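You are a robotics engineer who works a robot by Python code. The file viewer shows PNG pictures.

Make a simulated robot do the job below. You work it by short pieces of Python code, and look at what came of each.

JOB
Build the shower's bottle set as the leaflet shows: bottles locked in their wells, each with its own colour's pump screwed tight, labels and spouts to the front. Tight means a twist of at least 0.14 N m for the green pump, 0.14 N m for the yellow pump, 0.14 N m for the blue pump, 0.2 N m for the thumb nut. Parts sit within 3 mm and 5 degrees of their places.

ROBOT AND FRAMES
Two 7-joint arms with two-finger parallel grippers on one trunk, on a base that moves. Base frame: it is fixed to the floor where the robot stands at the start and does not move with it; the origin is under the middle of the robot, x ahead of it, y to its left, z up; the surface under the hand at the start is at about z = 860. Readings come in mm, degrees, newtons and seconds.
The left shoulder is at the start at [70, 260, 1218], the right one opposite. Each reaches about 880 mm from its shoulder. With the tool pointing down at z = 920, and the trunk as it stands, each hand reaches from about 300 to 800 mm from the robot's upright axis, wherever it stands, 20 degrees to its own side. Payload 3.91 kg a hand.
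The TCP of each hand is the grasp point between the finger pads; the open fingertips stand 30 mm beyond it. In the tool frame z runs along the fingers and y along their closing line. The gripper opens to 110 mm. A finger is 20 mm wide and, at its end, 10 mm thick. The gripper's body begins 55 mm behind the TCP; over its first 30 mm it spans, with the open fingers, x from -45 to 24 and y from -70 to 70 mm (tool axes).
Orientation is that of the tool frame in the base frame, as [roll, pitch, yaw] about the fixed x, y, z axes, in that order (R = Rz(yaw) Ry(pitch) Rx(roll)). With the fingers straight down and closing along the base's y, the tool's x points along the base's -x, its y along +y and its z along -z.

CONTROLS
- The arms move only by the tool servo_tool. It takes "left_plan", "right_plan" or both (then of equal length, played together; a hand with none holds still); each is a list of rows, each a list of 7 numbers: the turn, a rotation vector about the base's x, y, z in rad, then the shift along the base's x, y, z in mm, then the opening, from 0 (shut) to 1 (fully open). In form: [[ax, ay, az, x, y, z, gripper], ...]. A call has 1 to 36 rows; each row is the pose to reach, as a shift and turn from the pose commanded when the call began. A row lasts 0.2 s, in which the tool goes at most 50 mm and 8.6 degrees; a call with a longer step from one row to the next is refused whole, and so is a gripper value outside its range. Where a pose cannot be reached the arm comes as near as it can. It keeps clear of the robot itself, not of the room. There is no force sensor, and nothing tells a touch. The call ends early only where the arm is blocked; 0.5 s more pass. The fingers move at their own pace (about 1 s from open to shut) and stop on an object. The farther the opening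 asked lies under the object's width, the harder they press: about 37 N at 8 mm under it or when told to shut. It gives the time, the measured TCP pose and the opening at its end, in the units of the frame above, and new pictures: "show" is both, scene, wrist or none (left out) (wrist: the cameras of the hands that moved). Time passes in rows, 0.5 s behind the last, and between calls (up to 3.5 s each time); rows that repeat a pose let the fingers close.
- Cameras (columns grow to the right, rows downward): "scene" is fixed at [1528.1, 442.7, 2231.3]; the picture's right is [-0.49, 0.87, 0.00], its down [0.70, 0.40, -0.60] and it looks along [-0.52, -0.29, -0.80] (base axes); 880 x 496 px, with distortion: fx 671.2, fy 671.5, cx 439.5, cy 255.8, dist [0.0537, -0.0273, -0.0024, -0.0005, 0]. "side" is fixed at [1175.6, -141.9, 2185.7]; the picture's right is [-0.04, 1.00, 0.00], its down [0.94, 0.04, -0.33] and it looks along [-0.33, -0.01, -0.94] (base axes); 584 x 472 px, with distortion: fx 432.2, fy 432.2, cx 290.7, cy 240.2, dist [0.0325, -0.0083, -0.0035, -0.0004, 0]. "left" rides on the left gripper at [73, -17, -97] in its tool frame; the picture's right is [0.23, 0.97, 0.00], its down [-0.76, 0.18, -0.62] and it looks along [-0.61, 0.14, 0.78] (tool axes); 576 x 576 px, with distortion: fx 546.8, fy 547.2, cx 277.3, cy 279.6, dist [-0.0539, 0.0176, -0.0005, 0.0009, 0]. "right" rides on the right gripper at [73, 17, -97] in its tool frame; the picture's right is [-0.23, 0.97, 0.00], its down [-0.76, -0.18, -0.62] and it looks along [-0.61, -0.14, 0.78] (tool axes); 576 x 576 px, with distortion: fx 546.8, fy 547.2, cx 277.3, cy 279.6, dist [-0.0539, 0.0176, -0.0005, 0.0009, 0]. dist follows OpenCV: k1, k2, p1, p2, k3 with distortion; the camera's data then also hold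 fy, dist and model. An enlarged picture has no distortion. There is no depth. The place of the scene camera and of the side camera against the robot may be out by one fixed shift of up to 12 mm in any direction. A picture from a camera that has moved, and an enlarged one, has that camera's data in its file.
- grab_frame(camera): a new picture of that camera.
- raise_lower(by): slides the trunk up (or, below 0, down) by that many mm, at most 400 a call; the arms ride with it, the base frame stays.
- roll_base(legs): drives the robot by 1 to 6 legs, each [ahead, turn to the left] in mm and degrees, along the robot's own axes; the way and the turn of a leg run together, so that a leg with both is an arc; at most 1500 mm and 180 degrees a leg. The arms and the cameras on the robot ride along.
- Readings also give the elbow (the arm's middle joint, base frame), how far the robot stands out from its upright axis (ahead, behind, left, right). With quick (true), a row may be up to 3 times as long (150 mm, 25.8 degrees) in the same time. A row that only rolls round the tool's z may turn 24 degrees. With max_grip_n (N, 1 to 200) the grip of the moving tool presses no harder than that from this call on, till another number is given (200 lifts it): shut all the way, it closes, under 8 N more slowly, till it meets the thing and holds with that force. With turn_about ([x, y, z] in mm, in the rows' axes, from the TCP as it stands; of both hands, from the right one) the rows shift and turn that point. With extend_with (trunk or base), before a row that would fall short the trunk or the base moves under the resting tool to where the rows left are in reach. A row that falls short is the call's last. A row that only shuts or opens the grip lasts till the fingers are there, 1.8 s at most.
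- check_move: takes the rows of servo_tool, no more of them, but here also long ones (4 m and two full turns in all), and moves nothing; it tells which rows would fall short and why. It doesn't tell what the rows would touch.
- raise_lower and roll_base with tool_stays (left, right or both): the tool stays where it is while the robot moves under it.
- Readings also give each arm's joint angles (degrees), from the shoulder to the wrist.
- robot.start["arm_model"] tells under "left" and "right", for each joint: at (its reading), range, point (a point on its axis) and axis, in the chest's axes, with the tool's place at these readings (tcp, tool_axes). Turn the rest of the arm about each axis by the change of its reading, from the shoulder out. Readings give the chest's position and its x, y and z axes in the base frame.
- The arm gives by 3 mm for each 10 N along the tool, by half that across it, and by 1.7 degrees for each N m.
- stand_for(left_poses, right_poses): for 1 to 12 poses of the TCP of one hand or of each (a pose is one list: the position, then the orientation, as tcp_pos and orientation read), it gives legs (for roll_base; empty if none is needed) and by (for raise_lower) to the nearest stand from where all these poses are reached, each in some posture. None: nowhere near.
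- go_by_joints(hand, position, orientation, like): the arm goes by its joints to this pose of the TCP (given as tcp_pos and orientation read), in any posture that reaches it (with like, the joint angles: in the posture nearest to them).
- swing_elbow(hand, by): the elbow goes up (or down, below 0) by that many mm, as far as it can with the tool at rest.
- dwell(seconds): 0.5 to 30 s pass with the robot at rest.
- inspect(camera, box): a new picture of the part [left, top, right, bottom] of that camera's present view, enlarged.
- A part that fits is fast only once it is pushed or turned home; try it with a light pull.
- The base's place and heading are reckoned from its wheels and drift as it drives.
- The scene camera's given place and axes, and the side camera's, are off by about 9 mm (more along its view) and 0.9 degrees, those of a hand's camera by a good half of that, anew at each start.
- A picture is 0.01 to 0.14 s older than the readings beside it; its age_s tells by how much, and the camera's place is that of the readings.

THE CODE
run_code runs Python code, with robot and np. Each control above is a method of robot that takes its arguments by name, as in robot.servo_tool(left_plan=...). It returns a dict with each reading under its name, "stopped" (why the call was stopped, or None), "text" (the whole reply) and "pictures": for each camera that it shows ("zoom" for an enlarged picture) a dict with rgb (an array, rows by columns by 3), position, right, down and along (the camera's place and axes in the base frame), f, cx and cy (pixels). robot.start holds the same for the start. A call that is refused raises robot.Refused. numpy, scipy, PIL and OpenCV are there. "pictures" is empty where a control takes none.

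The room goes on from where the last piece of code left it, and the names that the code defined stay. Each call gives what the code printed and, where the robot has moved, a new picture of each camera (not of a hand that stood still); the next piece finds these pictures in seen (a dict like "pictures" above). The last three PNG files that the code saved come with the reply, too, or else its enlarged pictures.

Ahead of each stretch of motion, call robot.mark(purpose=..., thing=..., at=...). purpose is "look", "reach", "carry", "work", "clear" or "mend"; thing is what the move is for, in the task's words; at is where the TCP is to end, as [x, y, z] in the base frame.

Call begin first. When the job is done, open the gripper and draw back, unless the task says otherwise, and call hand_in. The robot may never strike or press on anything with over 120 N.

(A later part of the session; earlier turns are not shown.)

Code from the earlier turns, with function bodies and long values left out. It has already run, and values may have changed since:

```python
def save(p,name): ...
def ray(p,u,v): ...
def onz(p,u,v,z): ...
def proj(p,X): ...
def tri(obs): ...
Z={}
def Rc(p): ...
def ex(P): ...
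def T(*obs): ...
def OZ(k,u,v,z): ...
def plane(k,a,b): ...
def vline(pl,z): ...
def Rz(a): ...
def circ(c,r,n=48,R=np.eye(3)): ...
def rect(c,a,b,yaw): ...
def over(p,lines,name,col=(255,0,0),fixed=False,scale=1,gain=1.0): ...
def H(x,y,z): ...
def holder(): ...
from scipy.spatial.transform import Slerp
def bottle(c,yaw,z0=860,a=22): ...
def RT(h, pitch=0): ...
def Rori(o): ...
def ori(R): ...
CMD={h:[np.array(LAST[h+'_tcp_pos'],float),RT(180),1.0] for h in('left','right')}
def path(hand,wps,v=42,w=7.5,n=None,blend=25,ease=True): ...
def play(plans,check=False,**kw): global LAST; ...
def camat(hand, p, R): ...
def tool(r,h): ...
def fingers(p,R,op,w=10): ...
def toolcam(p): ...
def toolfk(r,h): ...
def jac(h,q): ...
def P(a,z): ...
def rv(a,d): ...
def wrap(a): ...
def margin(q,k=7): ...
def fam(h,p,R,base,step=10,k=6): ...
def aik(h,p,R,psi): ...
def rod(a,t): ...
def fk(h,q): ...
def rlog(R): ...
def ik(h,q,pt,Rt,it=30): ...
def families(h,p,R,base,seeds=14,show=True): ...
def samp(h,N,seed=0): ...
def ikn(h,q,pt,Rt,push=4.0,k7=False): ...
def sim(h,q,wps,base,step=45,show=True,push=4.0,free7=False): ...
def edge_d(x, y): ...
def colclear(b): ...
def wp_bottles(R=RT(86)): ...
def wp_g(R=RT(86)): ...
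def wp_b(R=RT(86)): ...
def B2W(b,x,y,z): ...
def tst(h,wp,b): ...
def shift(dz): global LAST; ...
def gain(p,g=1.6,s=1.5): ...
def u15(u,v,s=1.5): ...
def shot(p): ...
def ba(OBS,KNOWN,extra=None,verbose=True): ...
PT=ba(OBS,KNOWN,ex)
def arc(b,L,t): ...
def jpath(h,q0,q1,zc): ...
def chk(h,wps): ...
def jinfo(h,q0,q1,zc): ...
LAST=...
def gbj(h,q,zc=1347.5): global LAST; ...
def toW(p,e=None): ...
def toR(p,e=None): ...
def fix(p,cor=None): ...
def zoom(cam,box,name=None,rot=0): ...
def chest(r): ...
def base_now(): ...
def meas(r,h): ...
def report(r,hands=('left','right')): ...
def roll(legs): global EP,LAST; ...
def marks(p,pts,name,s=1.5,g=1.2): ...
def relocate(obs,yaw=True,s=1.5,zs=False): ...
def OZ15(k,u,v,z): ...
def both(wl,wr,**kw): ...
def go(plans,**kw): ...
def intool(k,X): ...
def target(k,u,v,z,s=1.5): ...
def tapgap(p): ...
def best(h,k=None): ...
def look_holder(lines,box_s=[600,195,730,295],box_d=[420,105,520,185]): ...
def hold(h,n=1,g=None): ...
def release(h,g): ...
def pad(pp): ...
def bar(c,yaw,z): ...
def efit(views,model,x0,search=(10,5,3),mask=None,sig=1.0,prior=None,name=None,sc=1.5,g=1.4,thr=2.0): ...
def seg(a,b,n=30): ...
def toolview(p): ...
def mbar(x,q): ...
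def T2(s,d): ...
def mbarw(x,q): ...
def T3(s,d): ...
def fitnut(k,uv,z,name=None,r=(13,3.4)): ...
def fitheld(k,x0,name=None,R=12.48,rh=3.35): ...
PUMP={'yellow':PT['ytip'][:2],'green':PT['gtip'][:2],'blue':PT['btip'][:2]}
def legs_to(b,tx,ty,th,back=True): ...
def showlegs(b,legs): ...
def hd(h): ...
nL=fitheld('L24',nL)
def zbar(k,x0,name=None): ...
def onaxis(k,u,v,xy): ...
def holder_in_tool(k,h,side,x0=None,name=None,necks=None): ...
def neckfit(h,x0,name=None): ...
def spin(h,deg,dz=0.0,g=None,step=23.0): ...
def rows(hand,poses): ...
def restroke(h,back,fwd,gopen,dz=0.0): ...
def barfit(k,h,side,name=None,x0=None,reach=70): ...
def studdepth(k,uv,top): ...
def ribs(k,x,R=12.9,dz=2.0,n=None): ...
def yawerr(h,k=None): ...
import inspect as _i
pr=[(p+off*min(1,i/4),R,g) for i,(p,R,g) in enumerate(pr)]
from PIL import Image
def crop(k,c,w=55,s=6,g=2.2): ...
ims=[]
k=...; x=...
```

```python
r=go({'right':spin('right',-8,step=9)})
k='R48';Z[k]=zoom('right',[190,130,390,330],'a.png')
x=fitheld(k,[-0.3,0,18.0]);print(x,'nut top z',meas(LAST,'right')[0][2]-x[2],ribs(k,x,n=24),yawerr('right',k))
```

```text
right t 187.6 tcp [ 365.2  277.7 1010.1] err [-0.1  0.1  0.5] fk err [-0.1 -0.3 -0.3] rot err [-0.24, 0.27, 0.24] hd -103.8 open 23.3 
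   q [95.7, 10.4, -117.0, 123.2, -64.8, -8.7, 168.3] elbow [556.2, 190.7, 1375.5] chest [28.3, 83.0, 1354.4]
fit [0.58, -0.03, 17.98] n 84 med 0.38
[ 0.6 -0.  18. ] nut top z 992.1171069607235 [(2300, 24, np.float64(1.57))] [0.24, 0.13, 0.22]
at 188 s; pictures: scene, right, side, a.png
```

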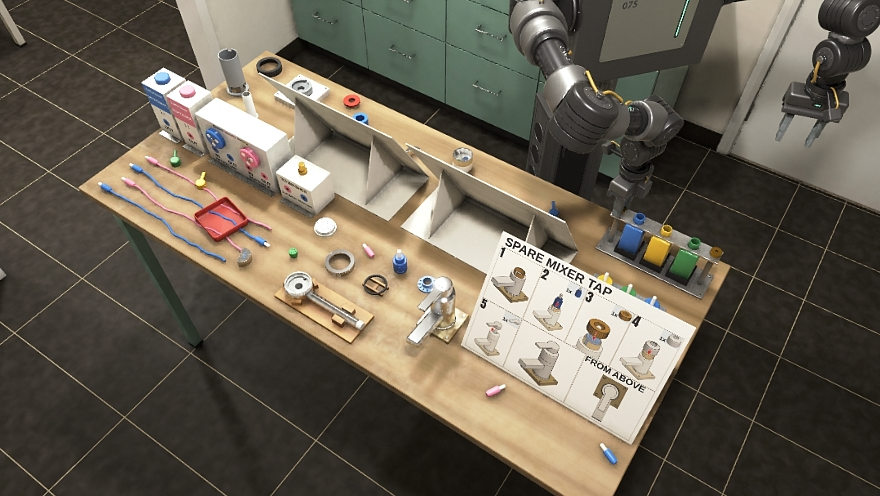

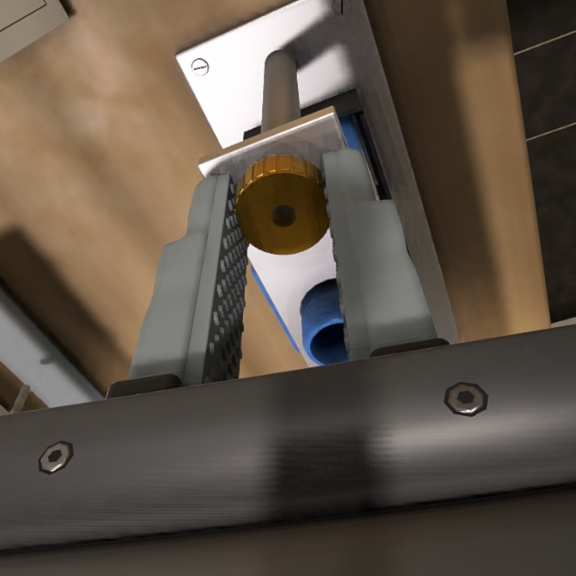

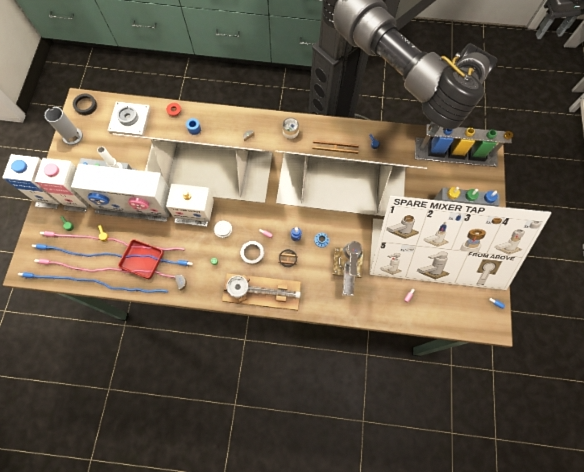

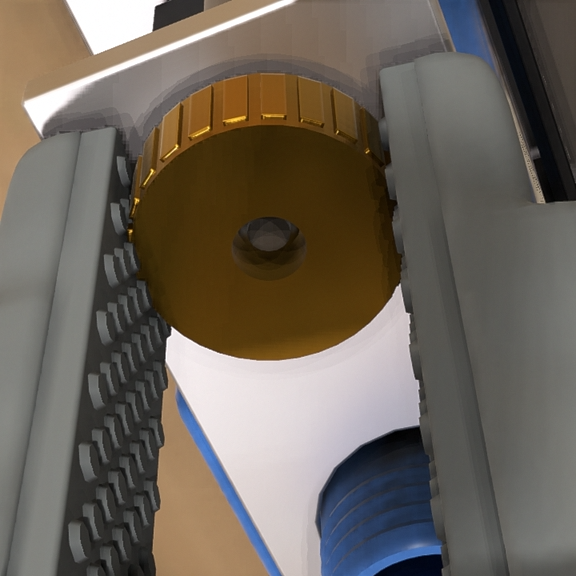

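```python
robot.mark(purpose='clear',thing='right thumb nut',at=[365,278,1010])
c=[CMD['right'][0].copy(),CMD['right'][1].copy(),CMD['right'][2]]
rl=release('right',0.36);CMD['right']=c
r=go({'right':rl})
k='R49';Z[k]=zoom('right',[190,130,390,330],'a.png')
print(yawerr('right',k))
```

```text
right t 188.1 tcp [ 364.5  277.8 1009.2] err [-0.8  0.2 -0.4] fk err [ 0.3 -0.7  0.4] rot err [-0.24, 0.27, 0.24] hd -103.8 open 39.7 
   q [95.8, 10.4, -117.0, 123.2, -64.9, -8.5, 168.3] elbow [557.6, 193.9, 1377.4] chest [28.1, 83.0, 1354.5]
[0.24, 0.14, 0.08]
at 188 s; pictures: scene, right, side, a.png
```

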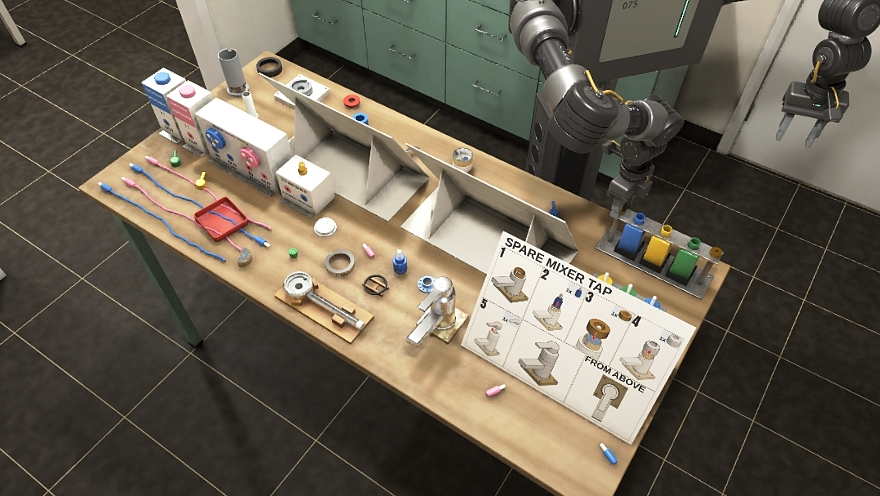

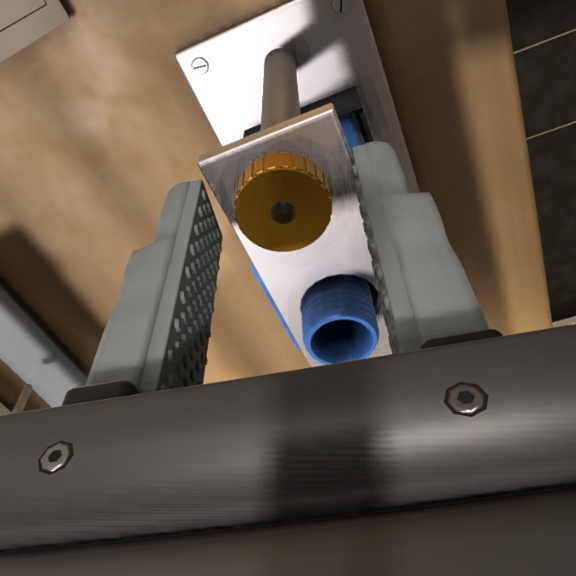

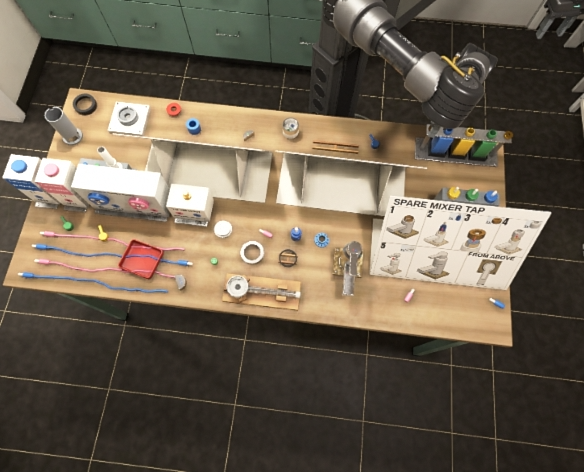

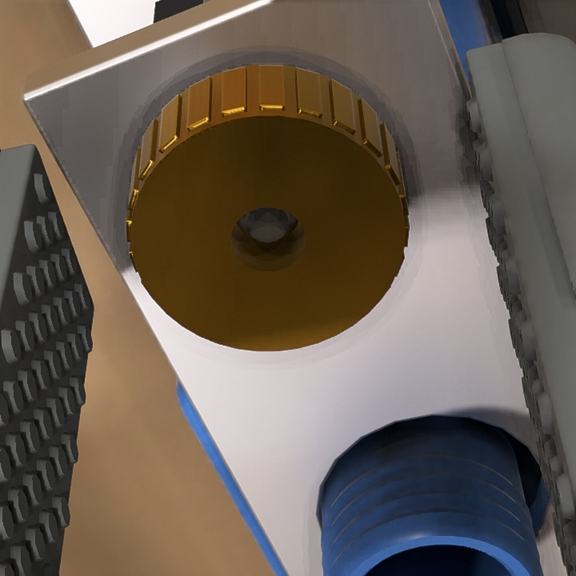

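```python
print(list(Z.keys()))
Z['R50']=zoom('right',[330,120,490,380],'a.png')
Z['S50']=zoom('scene',[580,250,690,320],'b.png')
Z['D50']=zoom('side',[425,170,515,215],'c.png')
print(PUMP)
```

```text
['L1', 'S1', 'D1', 'R1', 'S2', 'D2', 'L2', 'D3', 'S3', 'S4', 'D4', 'S0', 'D0', 'L0', 'R0', 'S5', 'S6', 'D5', 'S7', 'D7', 'S8', 'D8', 'L3', 'R2', 'R2b', 'L4', 'D9', 'L5', 'L6', 'L7', 'S10', 'D10', 'L8', 'S11', 'D11', 'L9', 'S12', 'L10', 'L11', 'R3', 'R4', 'L12', 'R5', 'R6', 'R7', 'L13', 'R8', 'L14', 'L15', 'R9', 'L16', 'R10', 'L17', 'R11', 'R12', 'S13', 'Sx', 'Dx', 'R13', 'L18', 'R14', 'S14', 'R15', 'R16', 'R17', 'S15', 'D15', 'D16', 'S16', 'D17', 'S17', 'Sbar', 'Dbar', 'R18', 'R19', 'R20', 'L20', 'R21', 'L21', 'R22', 'L22', 'R23', 'L23', 'L24', 'L25', 'L26', 'L27', 'L28', 'Nx', 'L29', 'L30', 'L31', 'L32', 'L33', 'L34', 'L35', 'L36', 'L37', 'L38', 'L39', 'R40', 'S40', 'R41', 'R42', 'R43', 'R44', 'R45', 'R46', 'R47', 'R48', 'R49']
{'yellow': array([596.3, 322.5]), 'green': array([600.5, 377.4]), 'blue': array([604.4, 432.2])}
at 188 s; pictures: a.png, b.png, c.png
```

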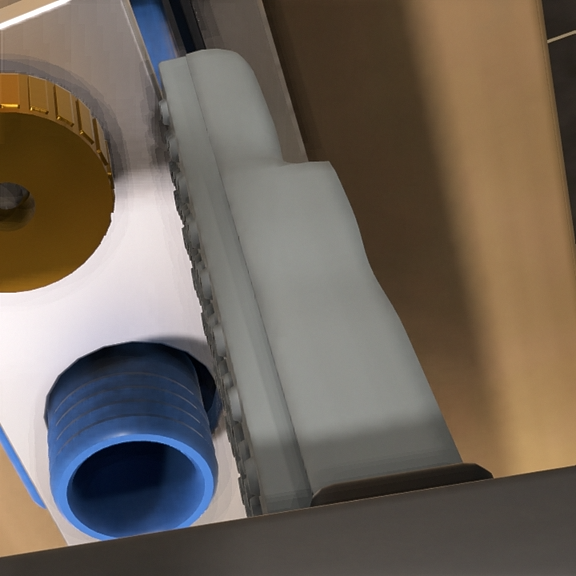

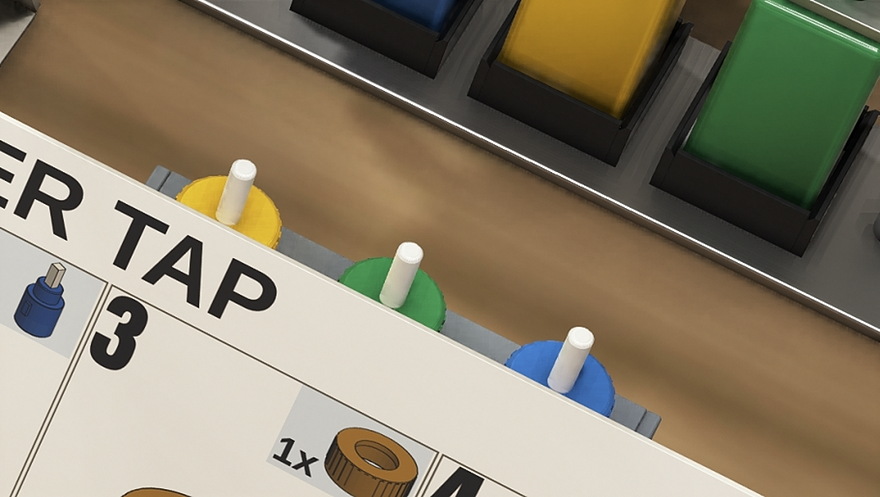

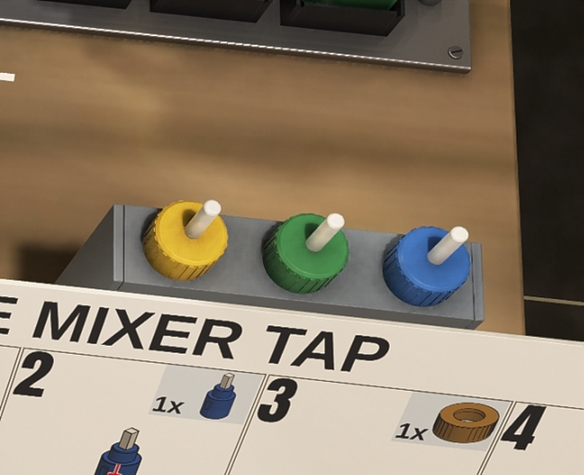

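```python
q=toolview(Z['R50'])
for uv in[(160,62),(186,55),(215,49),(245,62),(265,105),(282,160),(329,161),(350,200),(372,270),(400,320),(462,462)]:
    o,d=ray(q,*uv);print(uv,o+d*(10-o[0])/d[0])
X=np.array([600,377,990.])
for k,p in Z.items():
    if p['cam'] in('left','right'):
        uv=np.ravel(proj(p,X));f=fix(p) if not p.get('fixed') else p
        dist=(X-np.array(f['position']))@np.array(f['along'])
        if dist>0 and 0<uv[0]<p['rgb'].shape[1] and 0<uv[1]<p['rgb'].shape[0]: print(k,uv,round(dist),round(p['f']),np.round(f['position']))
```

```text
(160, 62) [10.  20.8 29.3]
(186, 55) [10.  23.9 29.6]
(215, 49) [10.  27.3 29.6]
(245, 62) [10.  30.  24.8]
(265, 105) [10.  30.4 14.1]
(282, 160) [10.  30.   2.5]
(329, 161) [10.  34.2  0.6]
(350, 200) [10.  34.6 -6.7]
(372, 270) [ 10.   33.9 -17.8]
(400, 320) [ 10.   34.3 -25.1]
(462, 462) [ 10.   34.3 -41.6]
L1 [278.5 424.9] 442 1246 [ 360.  315. 1358.]
L0 [280.9 233.9] 442 547 [ 360.  315. 1358.]
L4 [274.4 342.4] 202 532 [ 455.  385. 1133.]
L7 [271.1 535.4] 146 532 [ 454.  386. 1060.]
L9 [268.  406.6] 361 532 [ 309.  335. 1217.]
L10 [270.6 382.4] 462 1424 [ 310.  336. 1347.]
L14 [347.8  74.7] 398 994 [ 649.  477. 1416.]
R12 [140.9 189. ] 420 532 [ 438.  212. 1362.]
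R19 [ 47.7 373.8] 362 932 [ 467.  163. 1302.]
at 188 s; pictures: none, as the robot has not moved
```

```python
save(Z['L4']['rgb'],'a.png');save(Z['L10']['rgb'],'b.png');save(Z['L1']['rgb'],'c.png')
```

```text
at 188 s; pictures: a.png, b.png, c.png
```

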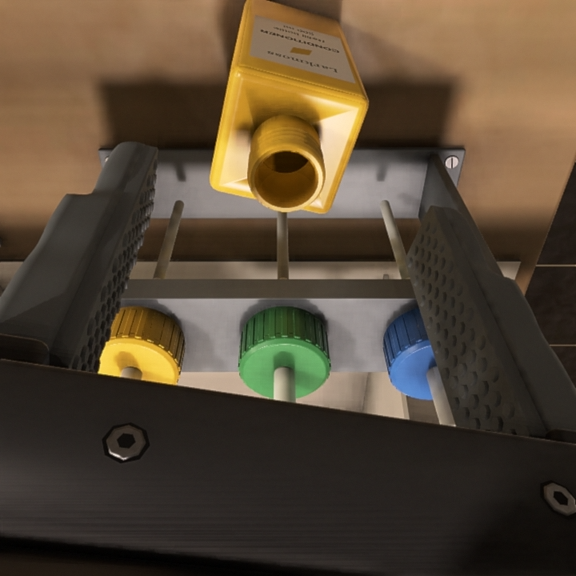

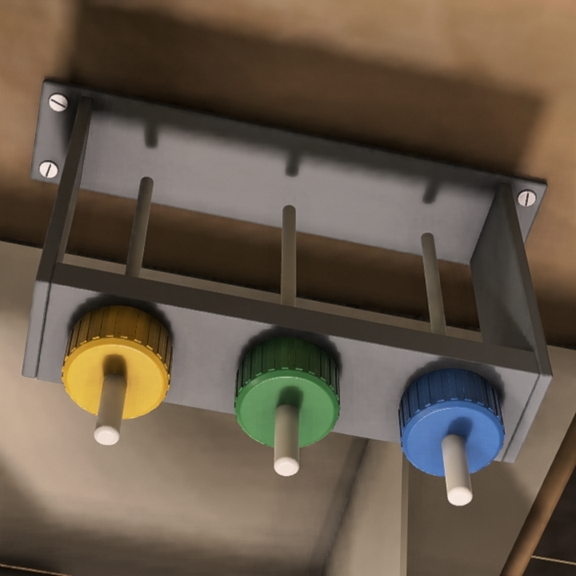

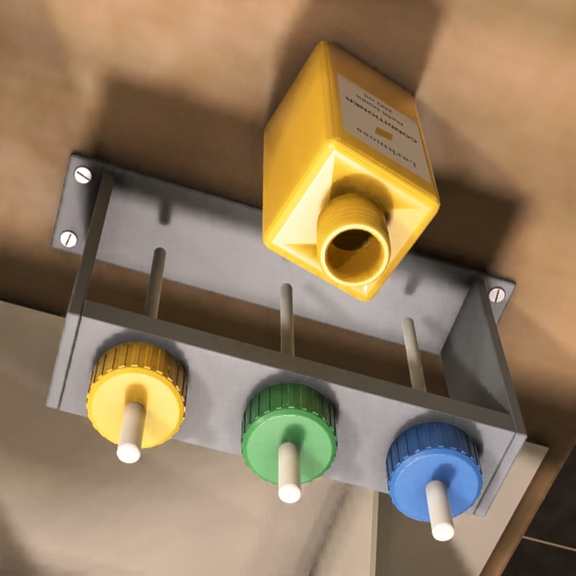

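```python
L=[]
for n_,xy_ in PUMP.items():
    L+=[circ([*xy_,1001],16.3),circ([*xy_,981],16.8),circ([*xy_,1027.6],3.3)]
over(Z['L10'],L,'a.png',scale=1.7,gain=1.8)
over(Z['L4'],L,'b.png',scale=1.7,gain=1.8)
over(Z['D50'],L,'c.png',scale=1.7,gain=1.2)
```

```text
at 188 s; pictures: a.png, b.png, c.png
```

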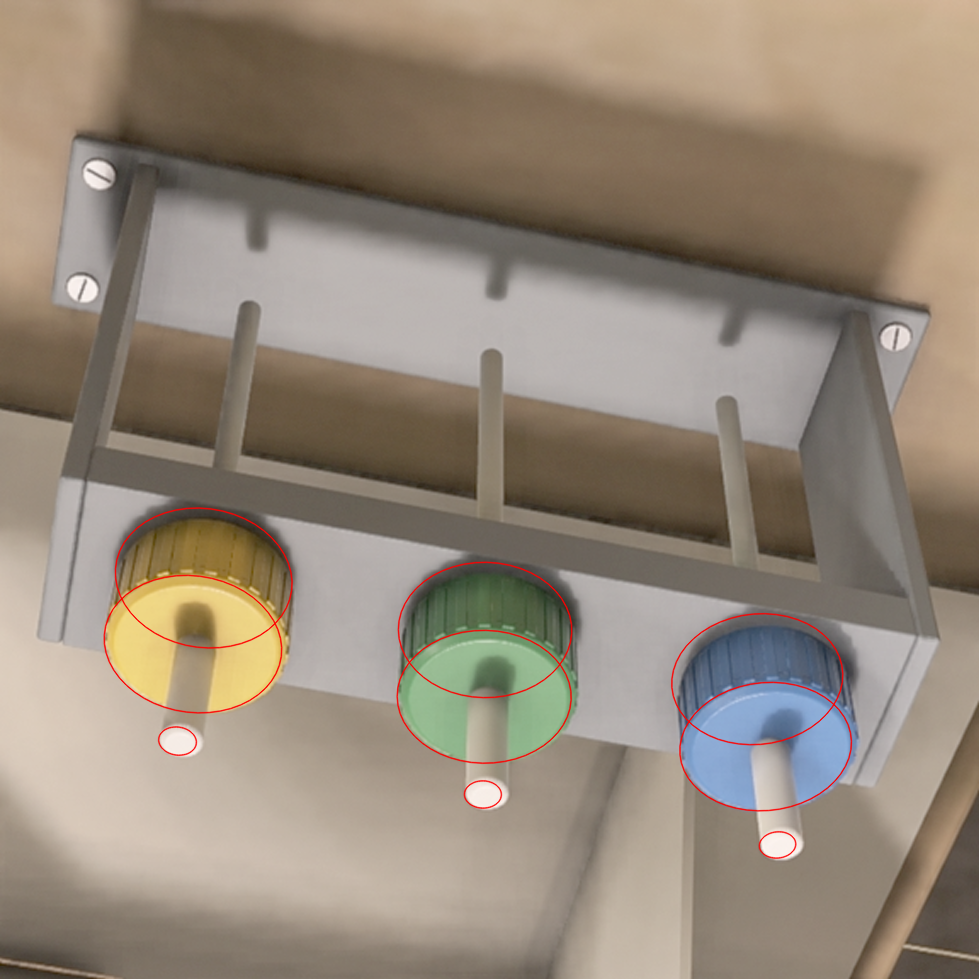

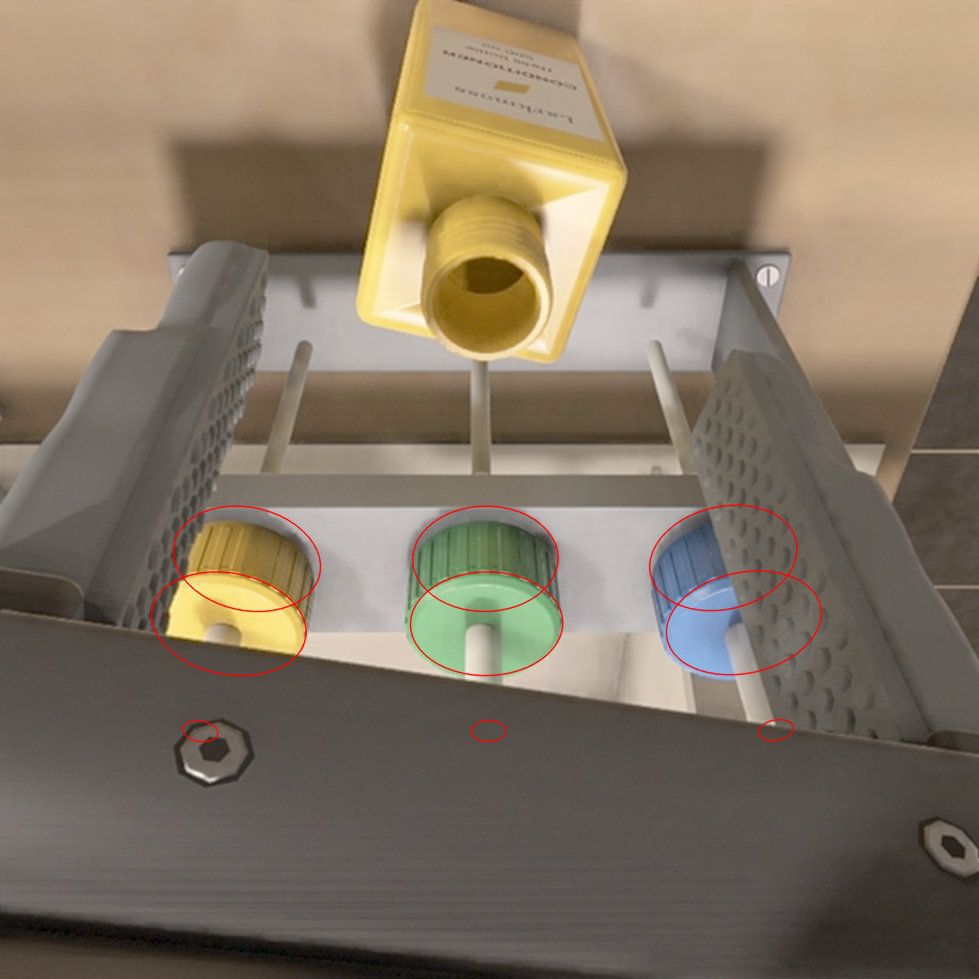

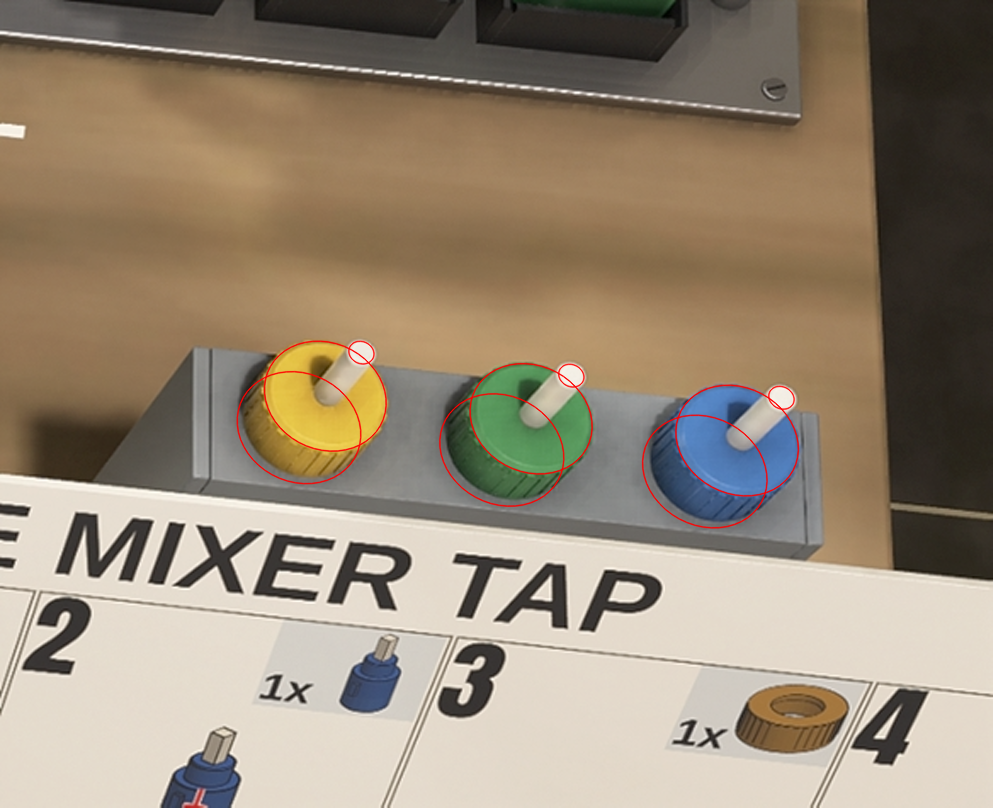

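```python
b=base_now();q0=np.array(LAST['right_joint angles'])
NK={'yellow':np.array(PT['nY'][:2]),'green':np.array(PT['nG'][:2]),'blue':np.array(PT['nB'][:2])}
for c_ in['yellow','green','blue']:
    print(c_)
    p_=PUMP[c_];n_=NK[c_]
    wp=[(P(CMD['right'][0][:2],1080),RT(-70)),(P((470,320),1110),RT(10)),(P(p_,1085),RT(80)),(P(p_,1018),RT(86)),(P(p_,1145),RT(130)),(P(n_,1140),RT(200)),(P(n_,1015),RT(240))]
    q,w,o=sim('right',q0,wp,b)
print(onz(Z['L10'],550,375,985),onz(Z['L10'],38,281,985),T(('L10',550,375),('D50',482,243)),T(('L10',38,281),('D50',114,205)))
```

```text
yellow
[ 365.3  277.6 1080. ] -70 q [ 107.   11. -115.  129.  -62.    0.  139.] elbow [ 546.  175. 1455.] err 0.0 margin 15
[ 470.  320. 1110.] 10 q [ 114.   17. -123.  112.  -58.   12.   37.] elbow [ 562.  132. 1490.] err 0.0 margin 17
[ 596.3  322.5 1085. ] 80 q [ 110.   22. -131.   91.  -56.   18.  -57.] elbow [ 586.  108. 1461.] err 0.1 margin 16
[ 596.3  322.5 1018. ] 86 q [ 102.   21. -130.   87.  -55.   12.  -65.] elbow [ 594.  118. 1408.] err 0.0 margin 17
[ 596.3  322.5 1145. ] 130 q [ 116.   22. -129.   92.  -61.   23. -108.] elbow [ 578.   95. 1497.] err 0.1 margin 18
[ 375.7  393.8 1140. ] -160 q [ 118.    0. -120.  104.  -55.   20. -142.] elbow [ 483.  207. 1518.] err 0.0 margin 20
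[ 375.7  393.8 1015. ] -120 q [ 106.   -4. -125.  112.  -54.   -2. -164.] elbow [ 479.  245. 1441.] err 100.9 margin 19
green
[ 365.3  277.6 1080. ] -70 q [ 107.   11. -115.  129.  -62.    0.  139.] elbow [ 546.  175. 1455.] err 0.0 margin 15
[ 470.  320. 1110.] 10 q [ 114.   17. -123.  112.  -58.   12.   37.] elbow [ 562.  132. 1490.] err 0.0 margin 17
[ 600.5  377.4 1085. ] 80 q [ 108.   13. -132.   78.  -56.   25.  -59.] elbow [ 560.  157. 1451.] err 0.1 margin 15
[ 600.5  377.4 1018. ] 86 q [ 100.   13. -131.   74.  -55.   19.  -68.] elbow [ 566.  166. 1398.] err 0.0 margin 15
[ 600.5  377.4 1145. ] 130 q [ 114.   14. -131.   79.  -60.   29. -110.] elbow [ 553.  147. 1488.] err 0.1 margin 16
[ 379.9  462.1 1140. ] -160 q [ 116.   -8. -123.   86.  -54.   28. -150.] elbow [ 444.  244. 1503.] err 0.0 margin 15
[ 379.9  462.1 1015. ] -120 q [ 111.  -16. -140.   91.  -34.   17. -172.] elbow [ 415.  277. 1460.] err 57.7 margin 7
blue
[ 365.3  277.6 1080. ] -70 q [ 107.   11. -115.  129.  -62.    0.  139.] elbow [ 546.  175. 1455.] err 0.0 margin 15
[ 470.  320. 1110.] 10 q [ 114.   17. -123.  112.  -58.   12.   37.] elbow [ 562.  132. 1490.] err 0.0 margin 17
[ 604.4  432.2 1085. ] 80 q [ 105.    4. -135.   61.  -56.   33.  -64.] elbow [ 525.  208. 1430.] err 0.1 margin 12
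[ 604.4  432.2 1018. ] 86 q [  96.    3. -133.   55.  -56.   28.  -73.] elbow [ 527.  216. 1376.] err 0.0 margin 13
[ 604.4  432.2 1145. ] 130 q [ 110.    4. -134.   61.  -61.   37. -116.] elbow [ 518.  201. 1467.] err 0.1 margin 13
[ 370.9  326.1 1140. ] -160 q [ 120.    7. -119.  120.  -54.   14. -135.] elbow [ 508.  174. 1530.] err 0.1 margin 18
[ 370.9  326.1 1015. ] -120 q [ 105.   -0. -125.  119.  -55.   -5. -167.] elbow [ 501.  229. 1432.] err 49.1 margin 22
[586.6 467.3 985. ] [575.2 300.1 985. ] (array([586.9, 463.7, 983.4]), [0.5, 0.5]) (array([575.2, 295.3, 983. ]), [0.4, 0.4])
at 188 s; pictures: none, as the robot has not moved
```

```python
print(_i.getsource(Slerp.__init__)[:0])
OFF=np.array([-1.5,0.8])
p_=PUMP['yellow']+OFF
wp=[(P(CMD['right'][0][:2],1062),RT(-72),0.38),(P((455,298),1092),RT(-5),0.42),(P((560,318),1090),RT(60),0.45),(P(p_,1068),RT(86),0.45)]
pr=path('right',wp,w=7.8)
print(len(pr))
robot.mark(purpose='reach',thing='yellow pump',at=[595,323,1018])
r=go({'right':pr})
Z['R51']=zoom('right',[180,60,400,280],'a.png')
```

```text
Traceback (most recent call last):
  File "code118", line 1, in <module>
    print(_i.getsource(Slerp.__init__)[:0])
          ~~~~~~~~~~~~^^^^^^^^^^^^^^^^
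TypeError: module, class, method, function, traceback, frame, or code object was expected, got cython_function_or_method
at 188 s; pictures: none, as the robot has not moved
```

```python
OFF=np.array([-1.5,0.8])
p_=PUMP['yellow']+OFF
wp=[(P(CMD['right'][0][:2],1062),RT(-72),0.38),(P((455,298),1092),RT(-5),0.42),(P((560,318),1090),RT(60),0.45),(P(p_,1068),RT(86),0.45)]
pr=path('right',wp,w=7.8)
print(len(pr))
robot.mark(purpose='reach',thing='yellow pump',at=[595,323,1018])
r=go({'right':pr})
Z['R51']=zoom('right',[180,60,400,280],'a.png')
```

```text
26
right t 193.7 tcp [ 594.6  324.3 1066.3] err [-0.2  1.  -1.7] fk err [-0.4 -0.6 -1.1] rot err [0.09, -0.11, -0.06] hd 85.9 open 49.7 
   q [105.8, 23.3, -125.0, 90.2, -61.3, 14.2, -65.0] elbow [595.6, 114.9, 1431.8] chest [28.4, 83.0, 1352.0]
at 194 s; pictures: scene, right, side, a.png
```

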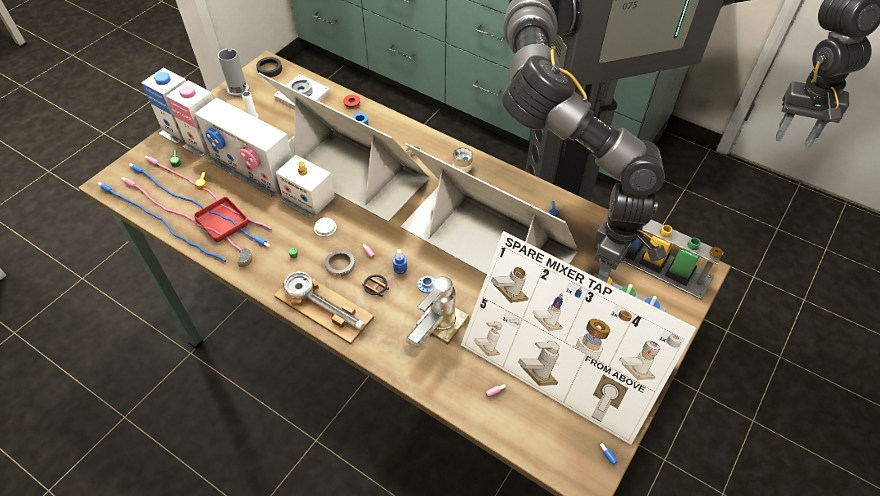

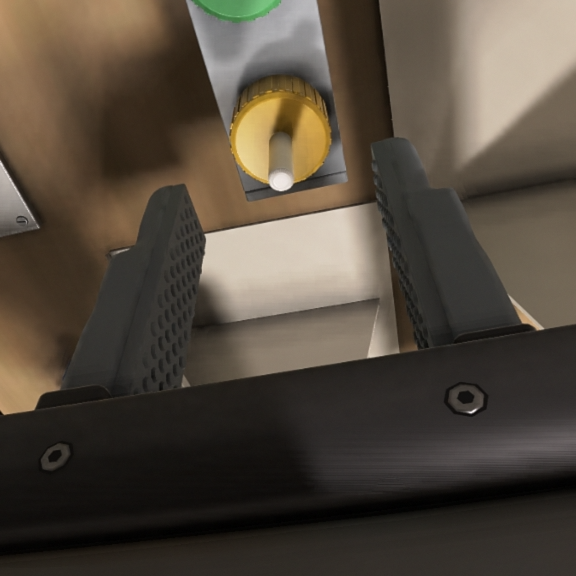

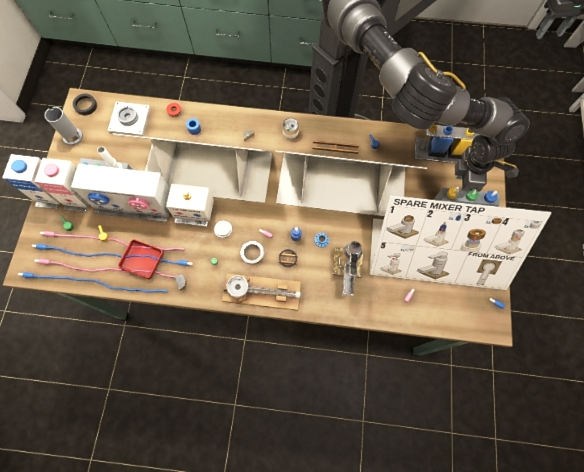

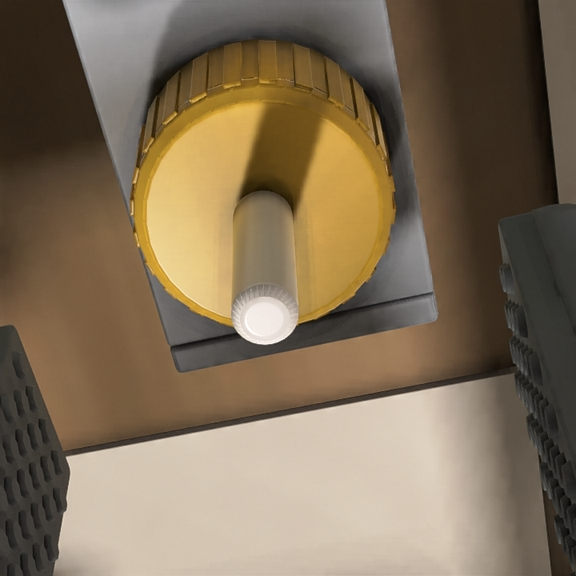

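```python
q=toolview(Z['R51'])
for zt in(37,38.7):
    print(onz(q,265.5,317,zt))
x=efit([q],lambda x,q:[circ([x[0],x[1],64.0],x[2],72)],[0,0,15.2],search=(12,6,3),name='b.png',g=1.0)
Z['S51']=zoom('scene',[550,180,690,320],'a.png')
Z['D51']=zoom('side',[430,120,540,220],'c.png')
```

```text
[ 0.6 -0.3 37. ]
[-0.3 -0.5 38.7]
fit [-0.61, -0.1, 15.19] n 70 med 1.12
at 194 s; pictures: b.png, a.png, c.png
```

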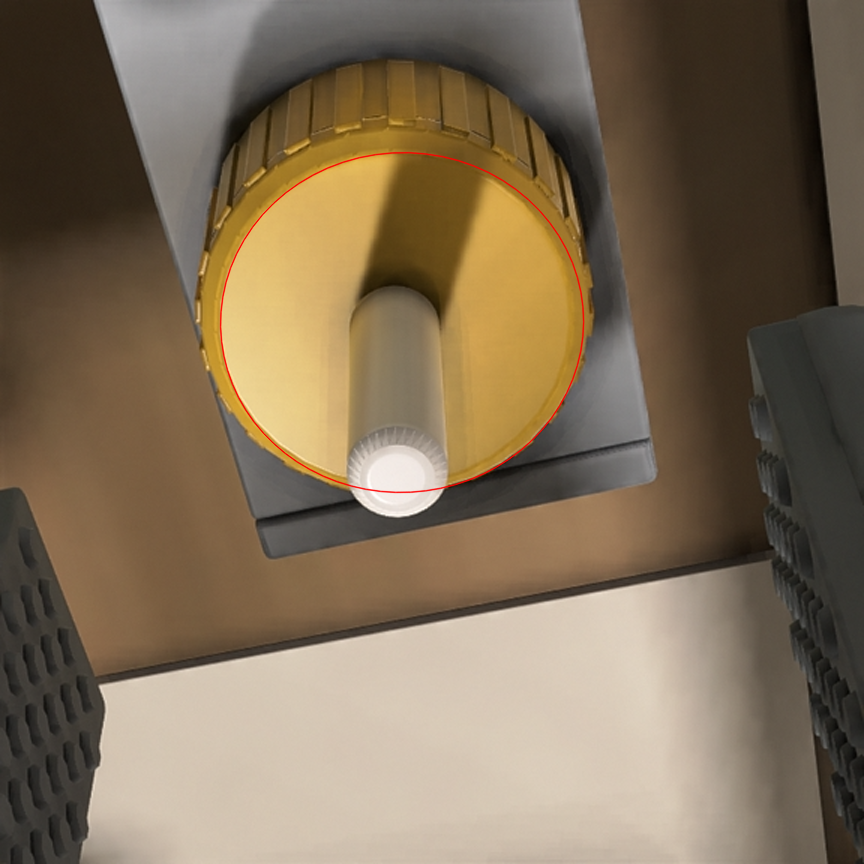

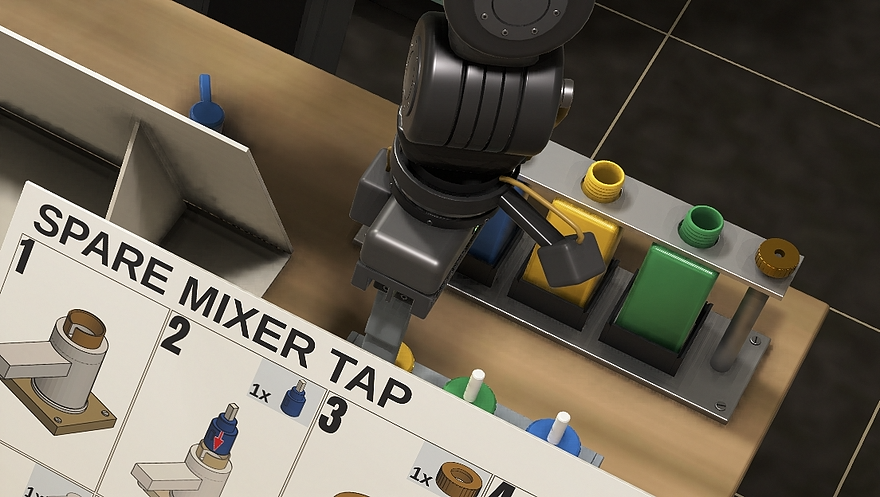

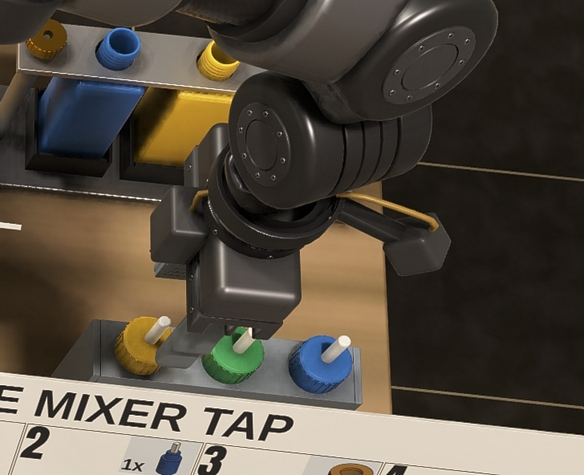

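```python
def down_grip(h,xy,z,gopen,v=22):
    c=[CMD[h][0].copy(),CMD[h][1].copy(),CMD[h][2]]
    pr=path(h,[(P(xy,(c[0][2]*0.6+z*0.4)),None,gopen),(P(xy,z),None,gopen)],v=v,blend=6)
    return pr+[(pr[-1][0],pr[-1][1],0.0)]
xy=CMD['right'][0][:2]+(CMD['right'][1]@np.array([-0.4,-0.3,0]))[:2]
r=go({'right':down_grip('right',xy,1020,0.42)},max_grip_n=12)
Z['R52']=zoom('right',[160,110,410,360],'a.png')
```

```text
right t 196.4 tcp [ 594.6  323.5 1020. ] err [0.1 0.6 0. ] fk err [-0.6 -0.4 -0.8] rot err [0.09, -0.11, 0.04] hd 86.0 open 32.3 
   q [100.4, 22.5, -126.0, 87.5, -58.4, 10.8, -66.1] elbow [598.8, 120.9, 1399.0] chest [28.0, 83.0, 1352.0]
at 196 s; pictures: scene, right, side, a.png
```

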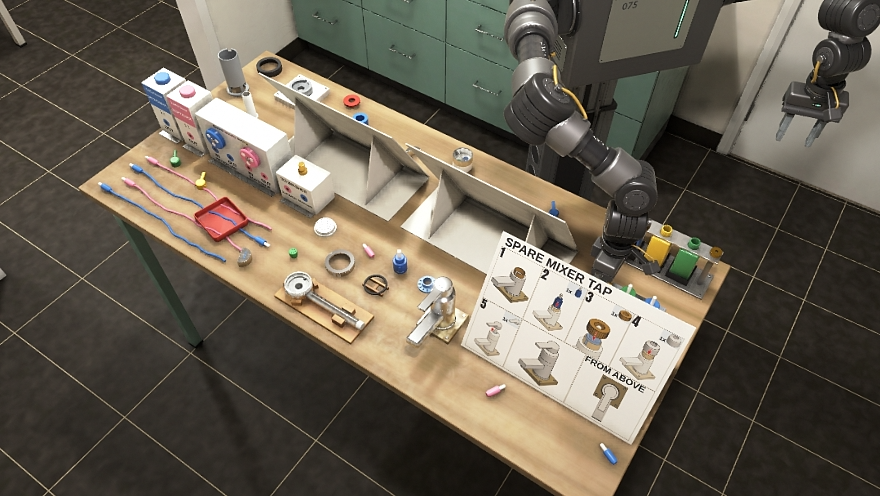

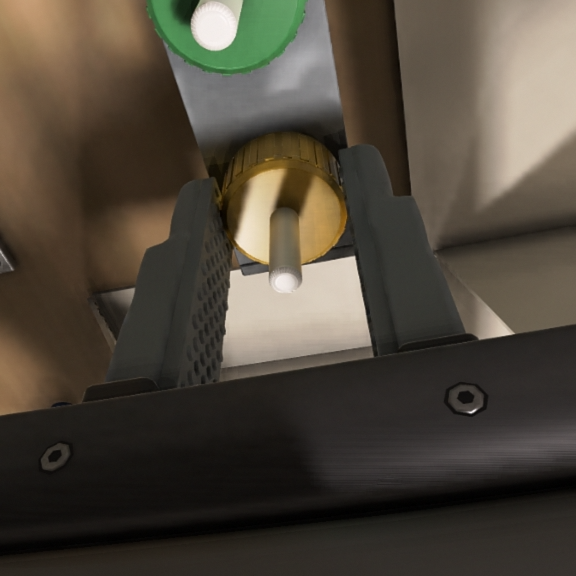

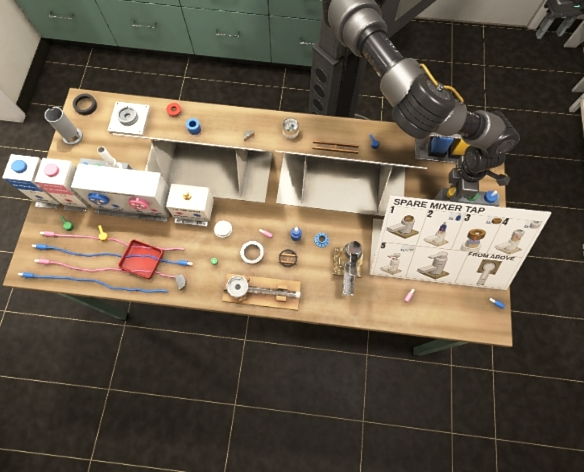

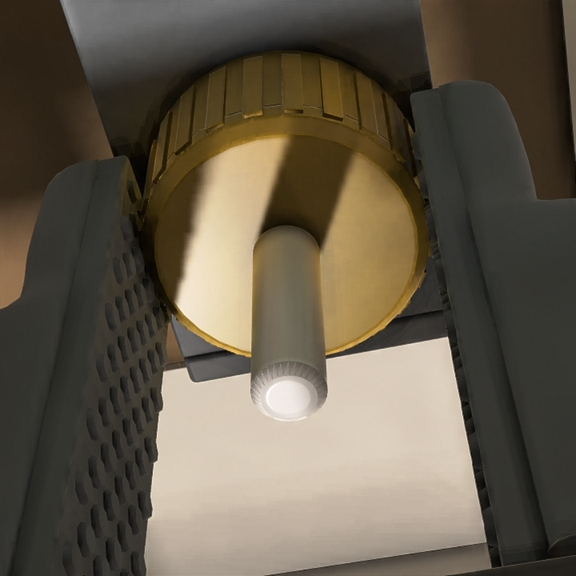

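```python
q2=toolview(Z['R52'])
def arcs(c,r,a0,a1,n=30):
    t=np.radians(np.linspace(a0,a1,n));return np.array(c)+np.stack([r*np.cos(t),r*np.sin(t),0*t],1)
x1=efit([toolview(Z['R51'])],lambda x,q:[arcs([x[0],x[1],x[2]],15.0,-140,165,60)],[-0.5,-0.4,64],search=(6,4,2),name='b.png',g=1.0)
x2=efit([q2],lambda x,q:[arcs([x[0],x[1],x[2]],15.0,-140,165,60)],[0,0,17],search=(8,4,2),name='a.png',g=1.3)
print(x1-x2)
for zt in(-8,-9,-10): print(onz(q2,289,397,zt))
for zt in(31,32,33,34): print(onz(q2,281,49,zt))
```

```text
fit [-2.19, -1.08, 68.59] n 60 med 0.44
fit [-0.61, -0.1, 18.19] n 60 med 0.3
[-1.6 -1.  50.4]
[-0.4 -0.1 -8. ]
[ 0.4  0.1 -9. ]
[  1.2   0.2 -10. ]
[17.9  3.7 31. ]
[17.5  3.6 32. ]
[17.1  3.6 33. ]
[16.6  3.5 34. ]
at 196 s; pictures: b.png, a.png
```

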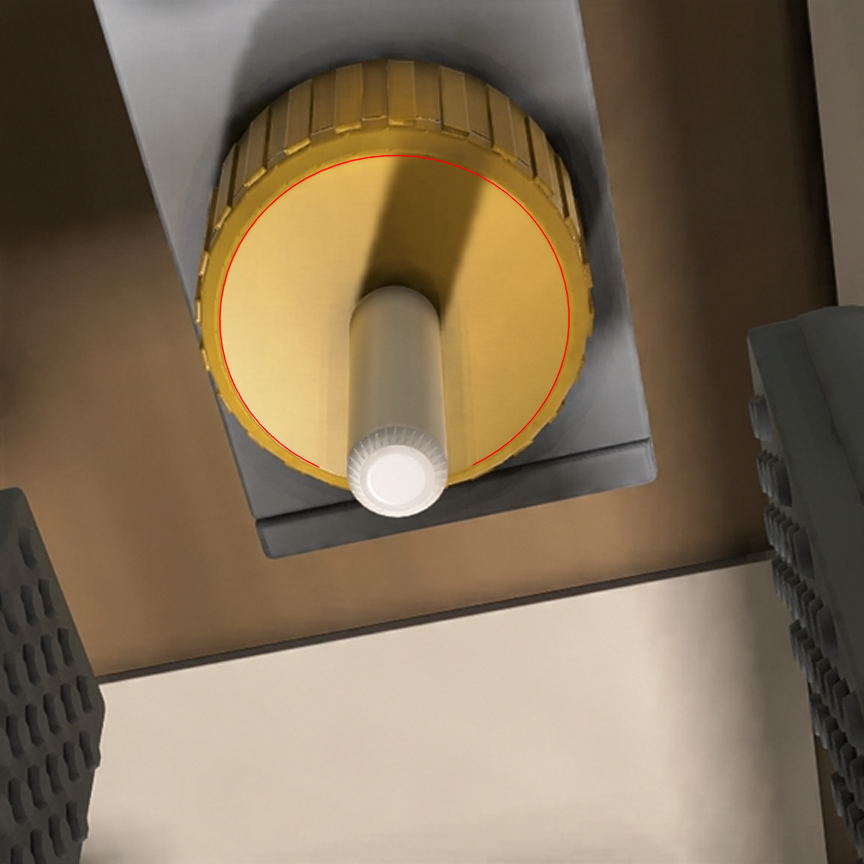

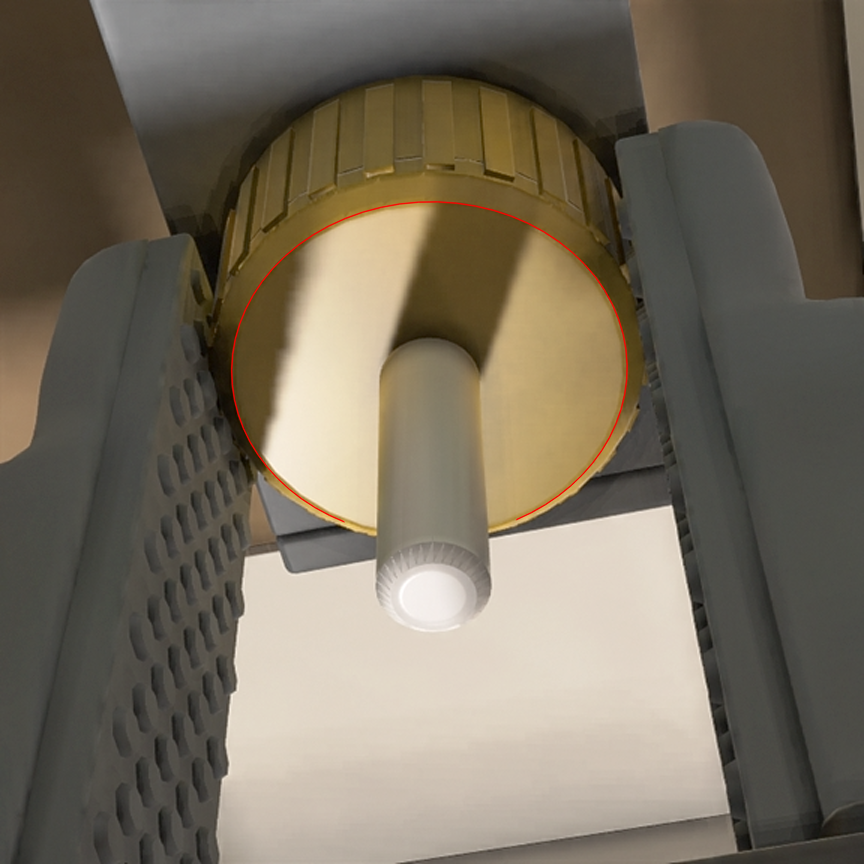

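```python
def carry_pump(c_,hend=222,off=OFF,zend=1141):
    p_=CMD['right'][0][:2].copy();n_=NK[c_]+off
    wp=[(P(p_,1068),RT(90),0),(P(p_,1150),RT(122),0),(P((p_+n_)/2,1165),RT(170),0),(P(n_,1152),RT(hend-8),0),(P(n_,zend),RT(hend),0)]
    return path('right',wp,v=30,w=7.8,blend=18)
pr=carry_pump('yellow')
for p in pr: print(np.round(p[0]),round(np.degrees(np.arctan2(p[1][1,0],p[1][0,0]))),end=' | ')
robot.mark(purpose='carry',thing='yellow pump',at=[374,395,1015])
r=go({'right':pr})
Z['R53']=zoom('right',[200,0,360,160],'a.png')
Z['S53']=zoom('scene',[610,160,730,270],'b.png')
```

```text
[ 595.  323. 1029.] 87 | [ 595.  323. 1055.] 89 | [ 595.  323. 1079.] 94 | [ 595.  323. 1098.] 102 | [ 595.  323. 1117.] 109 | [ 595.  323. 1136.] 116 | [ 589.  325. 1149.] 124 | [ 573.  330. 1153.] 131 | [ 556.  335. 1155.] 139 | [ 539.  341. 1158.] 146 | [ 522.  346. 1160.] 153 | [ 505.  352. 1162.] 161 | [ 488.  358. 1164.] 168 | [ 470.  363. 1163.] 176 | [ 452.  369. 1161.] -177 | [ 433.  375. 1159.] -169 | [ 414.  382. 1157.] -162 | [ 396.  388. 1155.] -155 | [ 379.  393. 1152.] -147 | [ 374.  395. 1144.] -140 | [ 374.  395. 1141.] -138 | right t 201.0 tcp [ 373.9  394.  1139.5] err [-0.3 -0.6 -1.5] fk err [ 0.8 -0.2 -0.3] rot err [-0.2, 0.22, 0.44] hd -137.6 open 32.2 
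   q [118.6, -0.4, -121.0, 104.4, -53.2, 20.8, -163.7] elbow [476.4, 214.8, 1520.8] chest [29.6, 83.5, 1355.6]
at 201 s; pictures: scene, right, side, a.png, b.png
```

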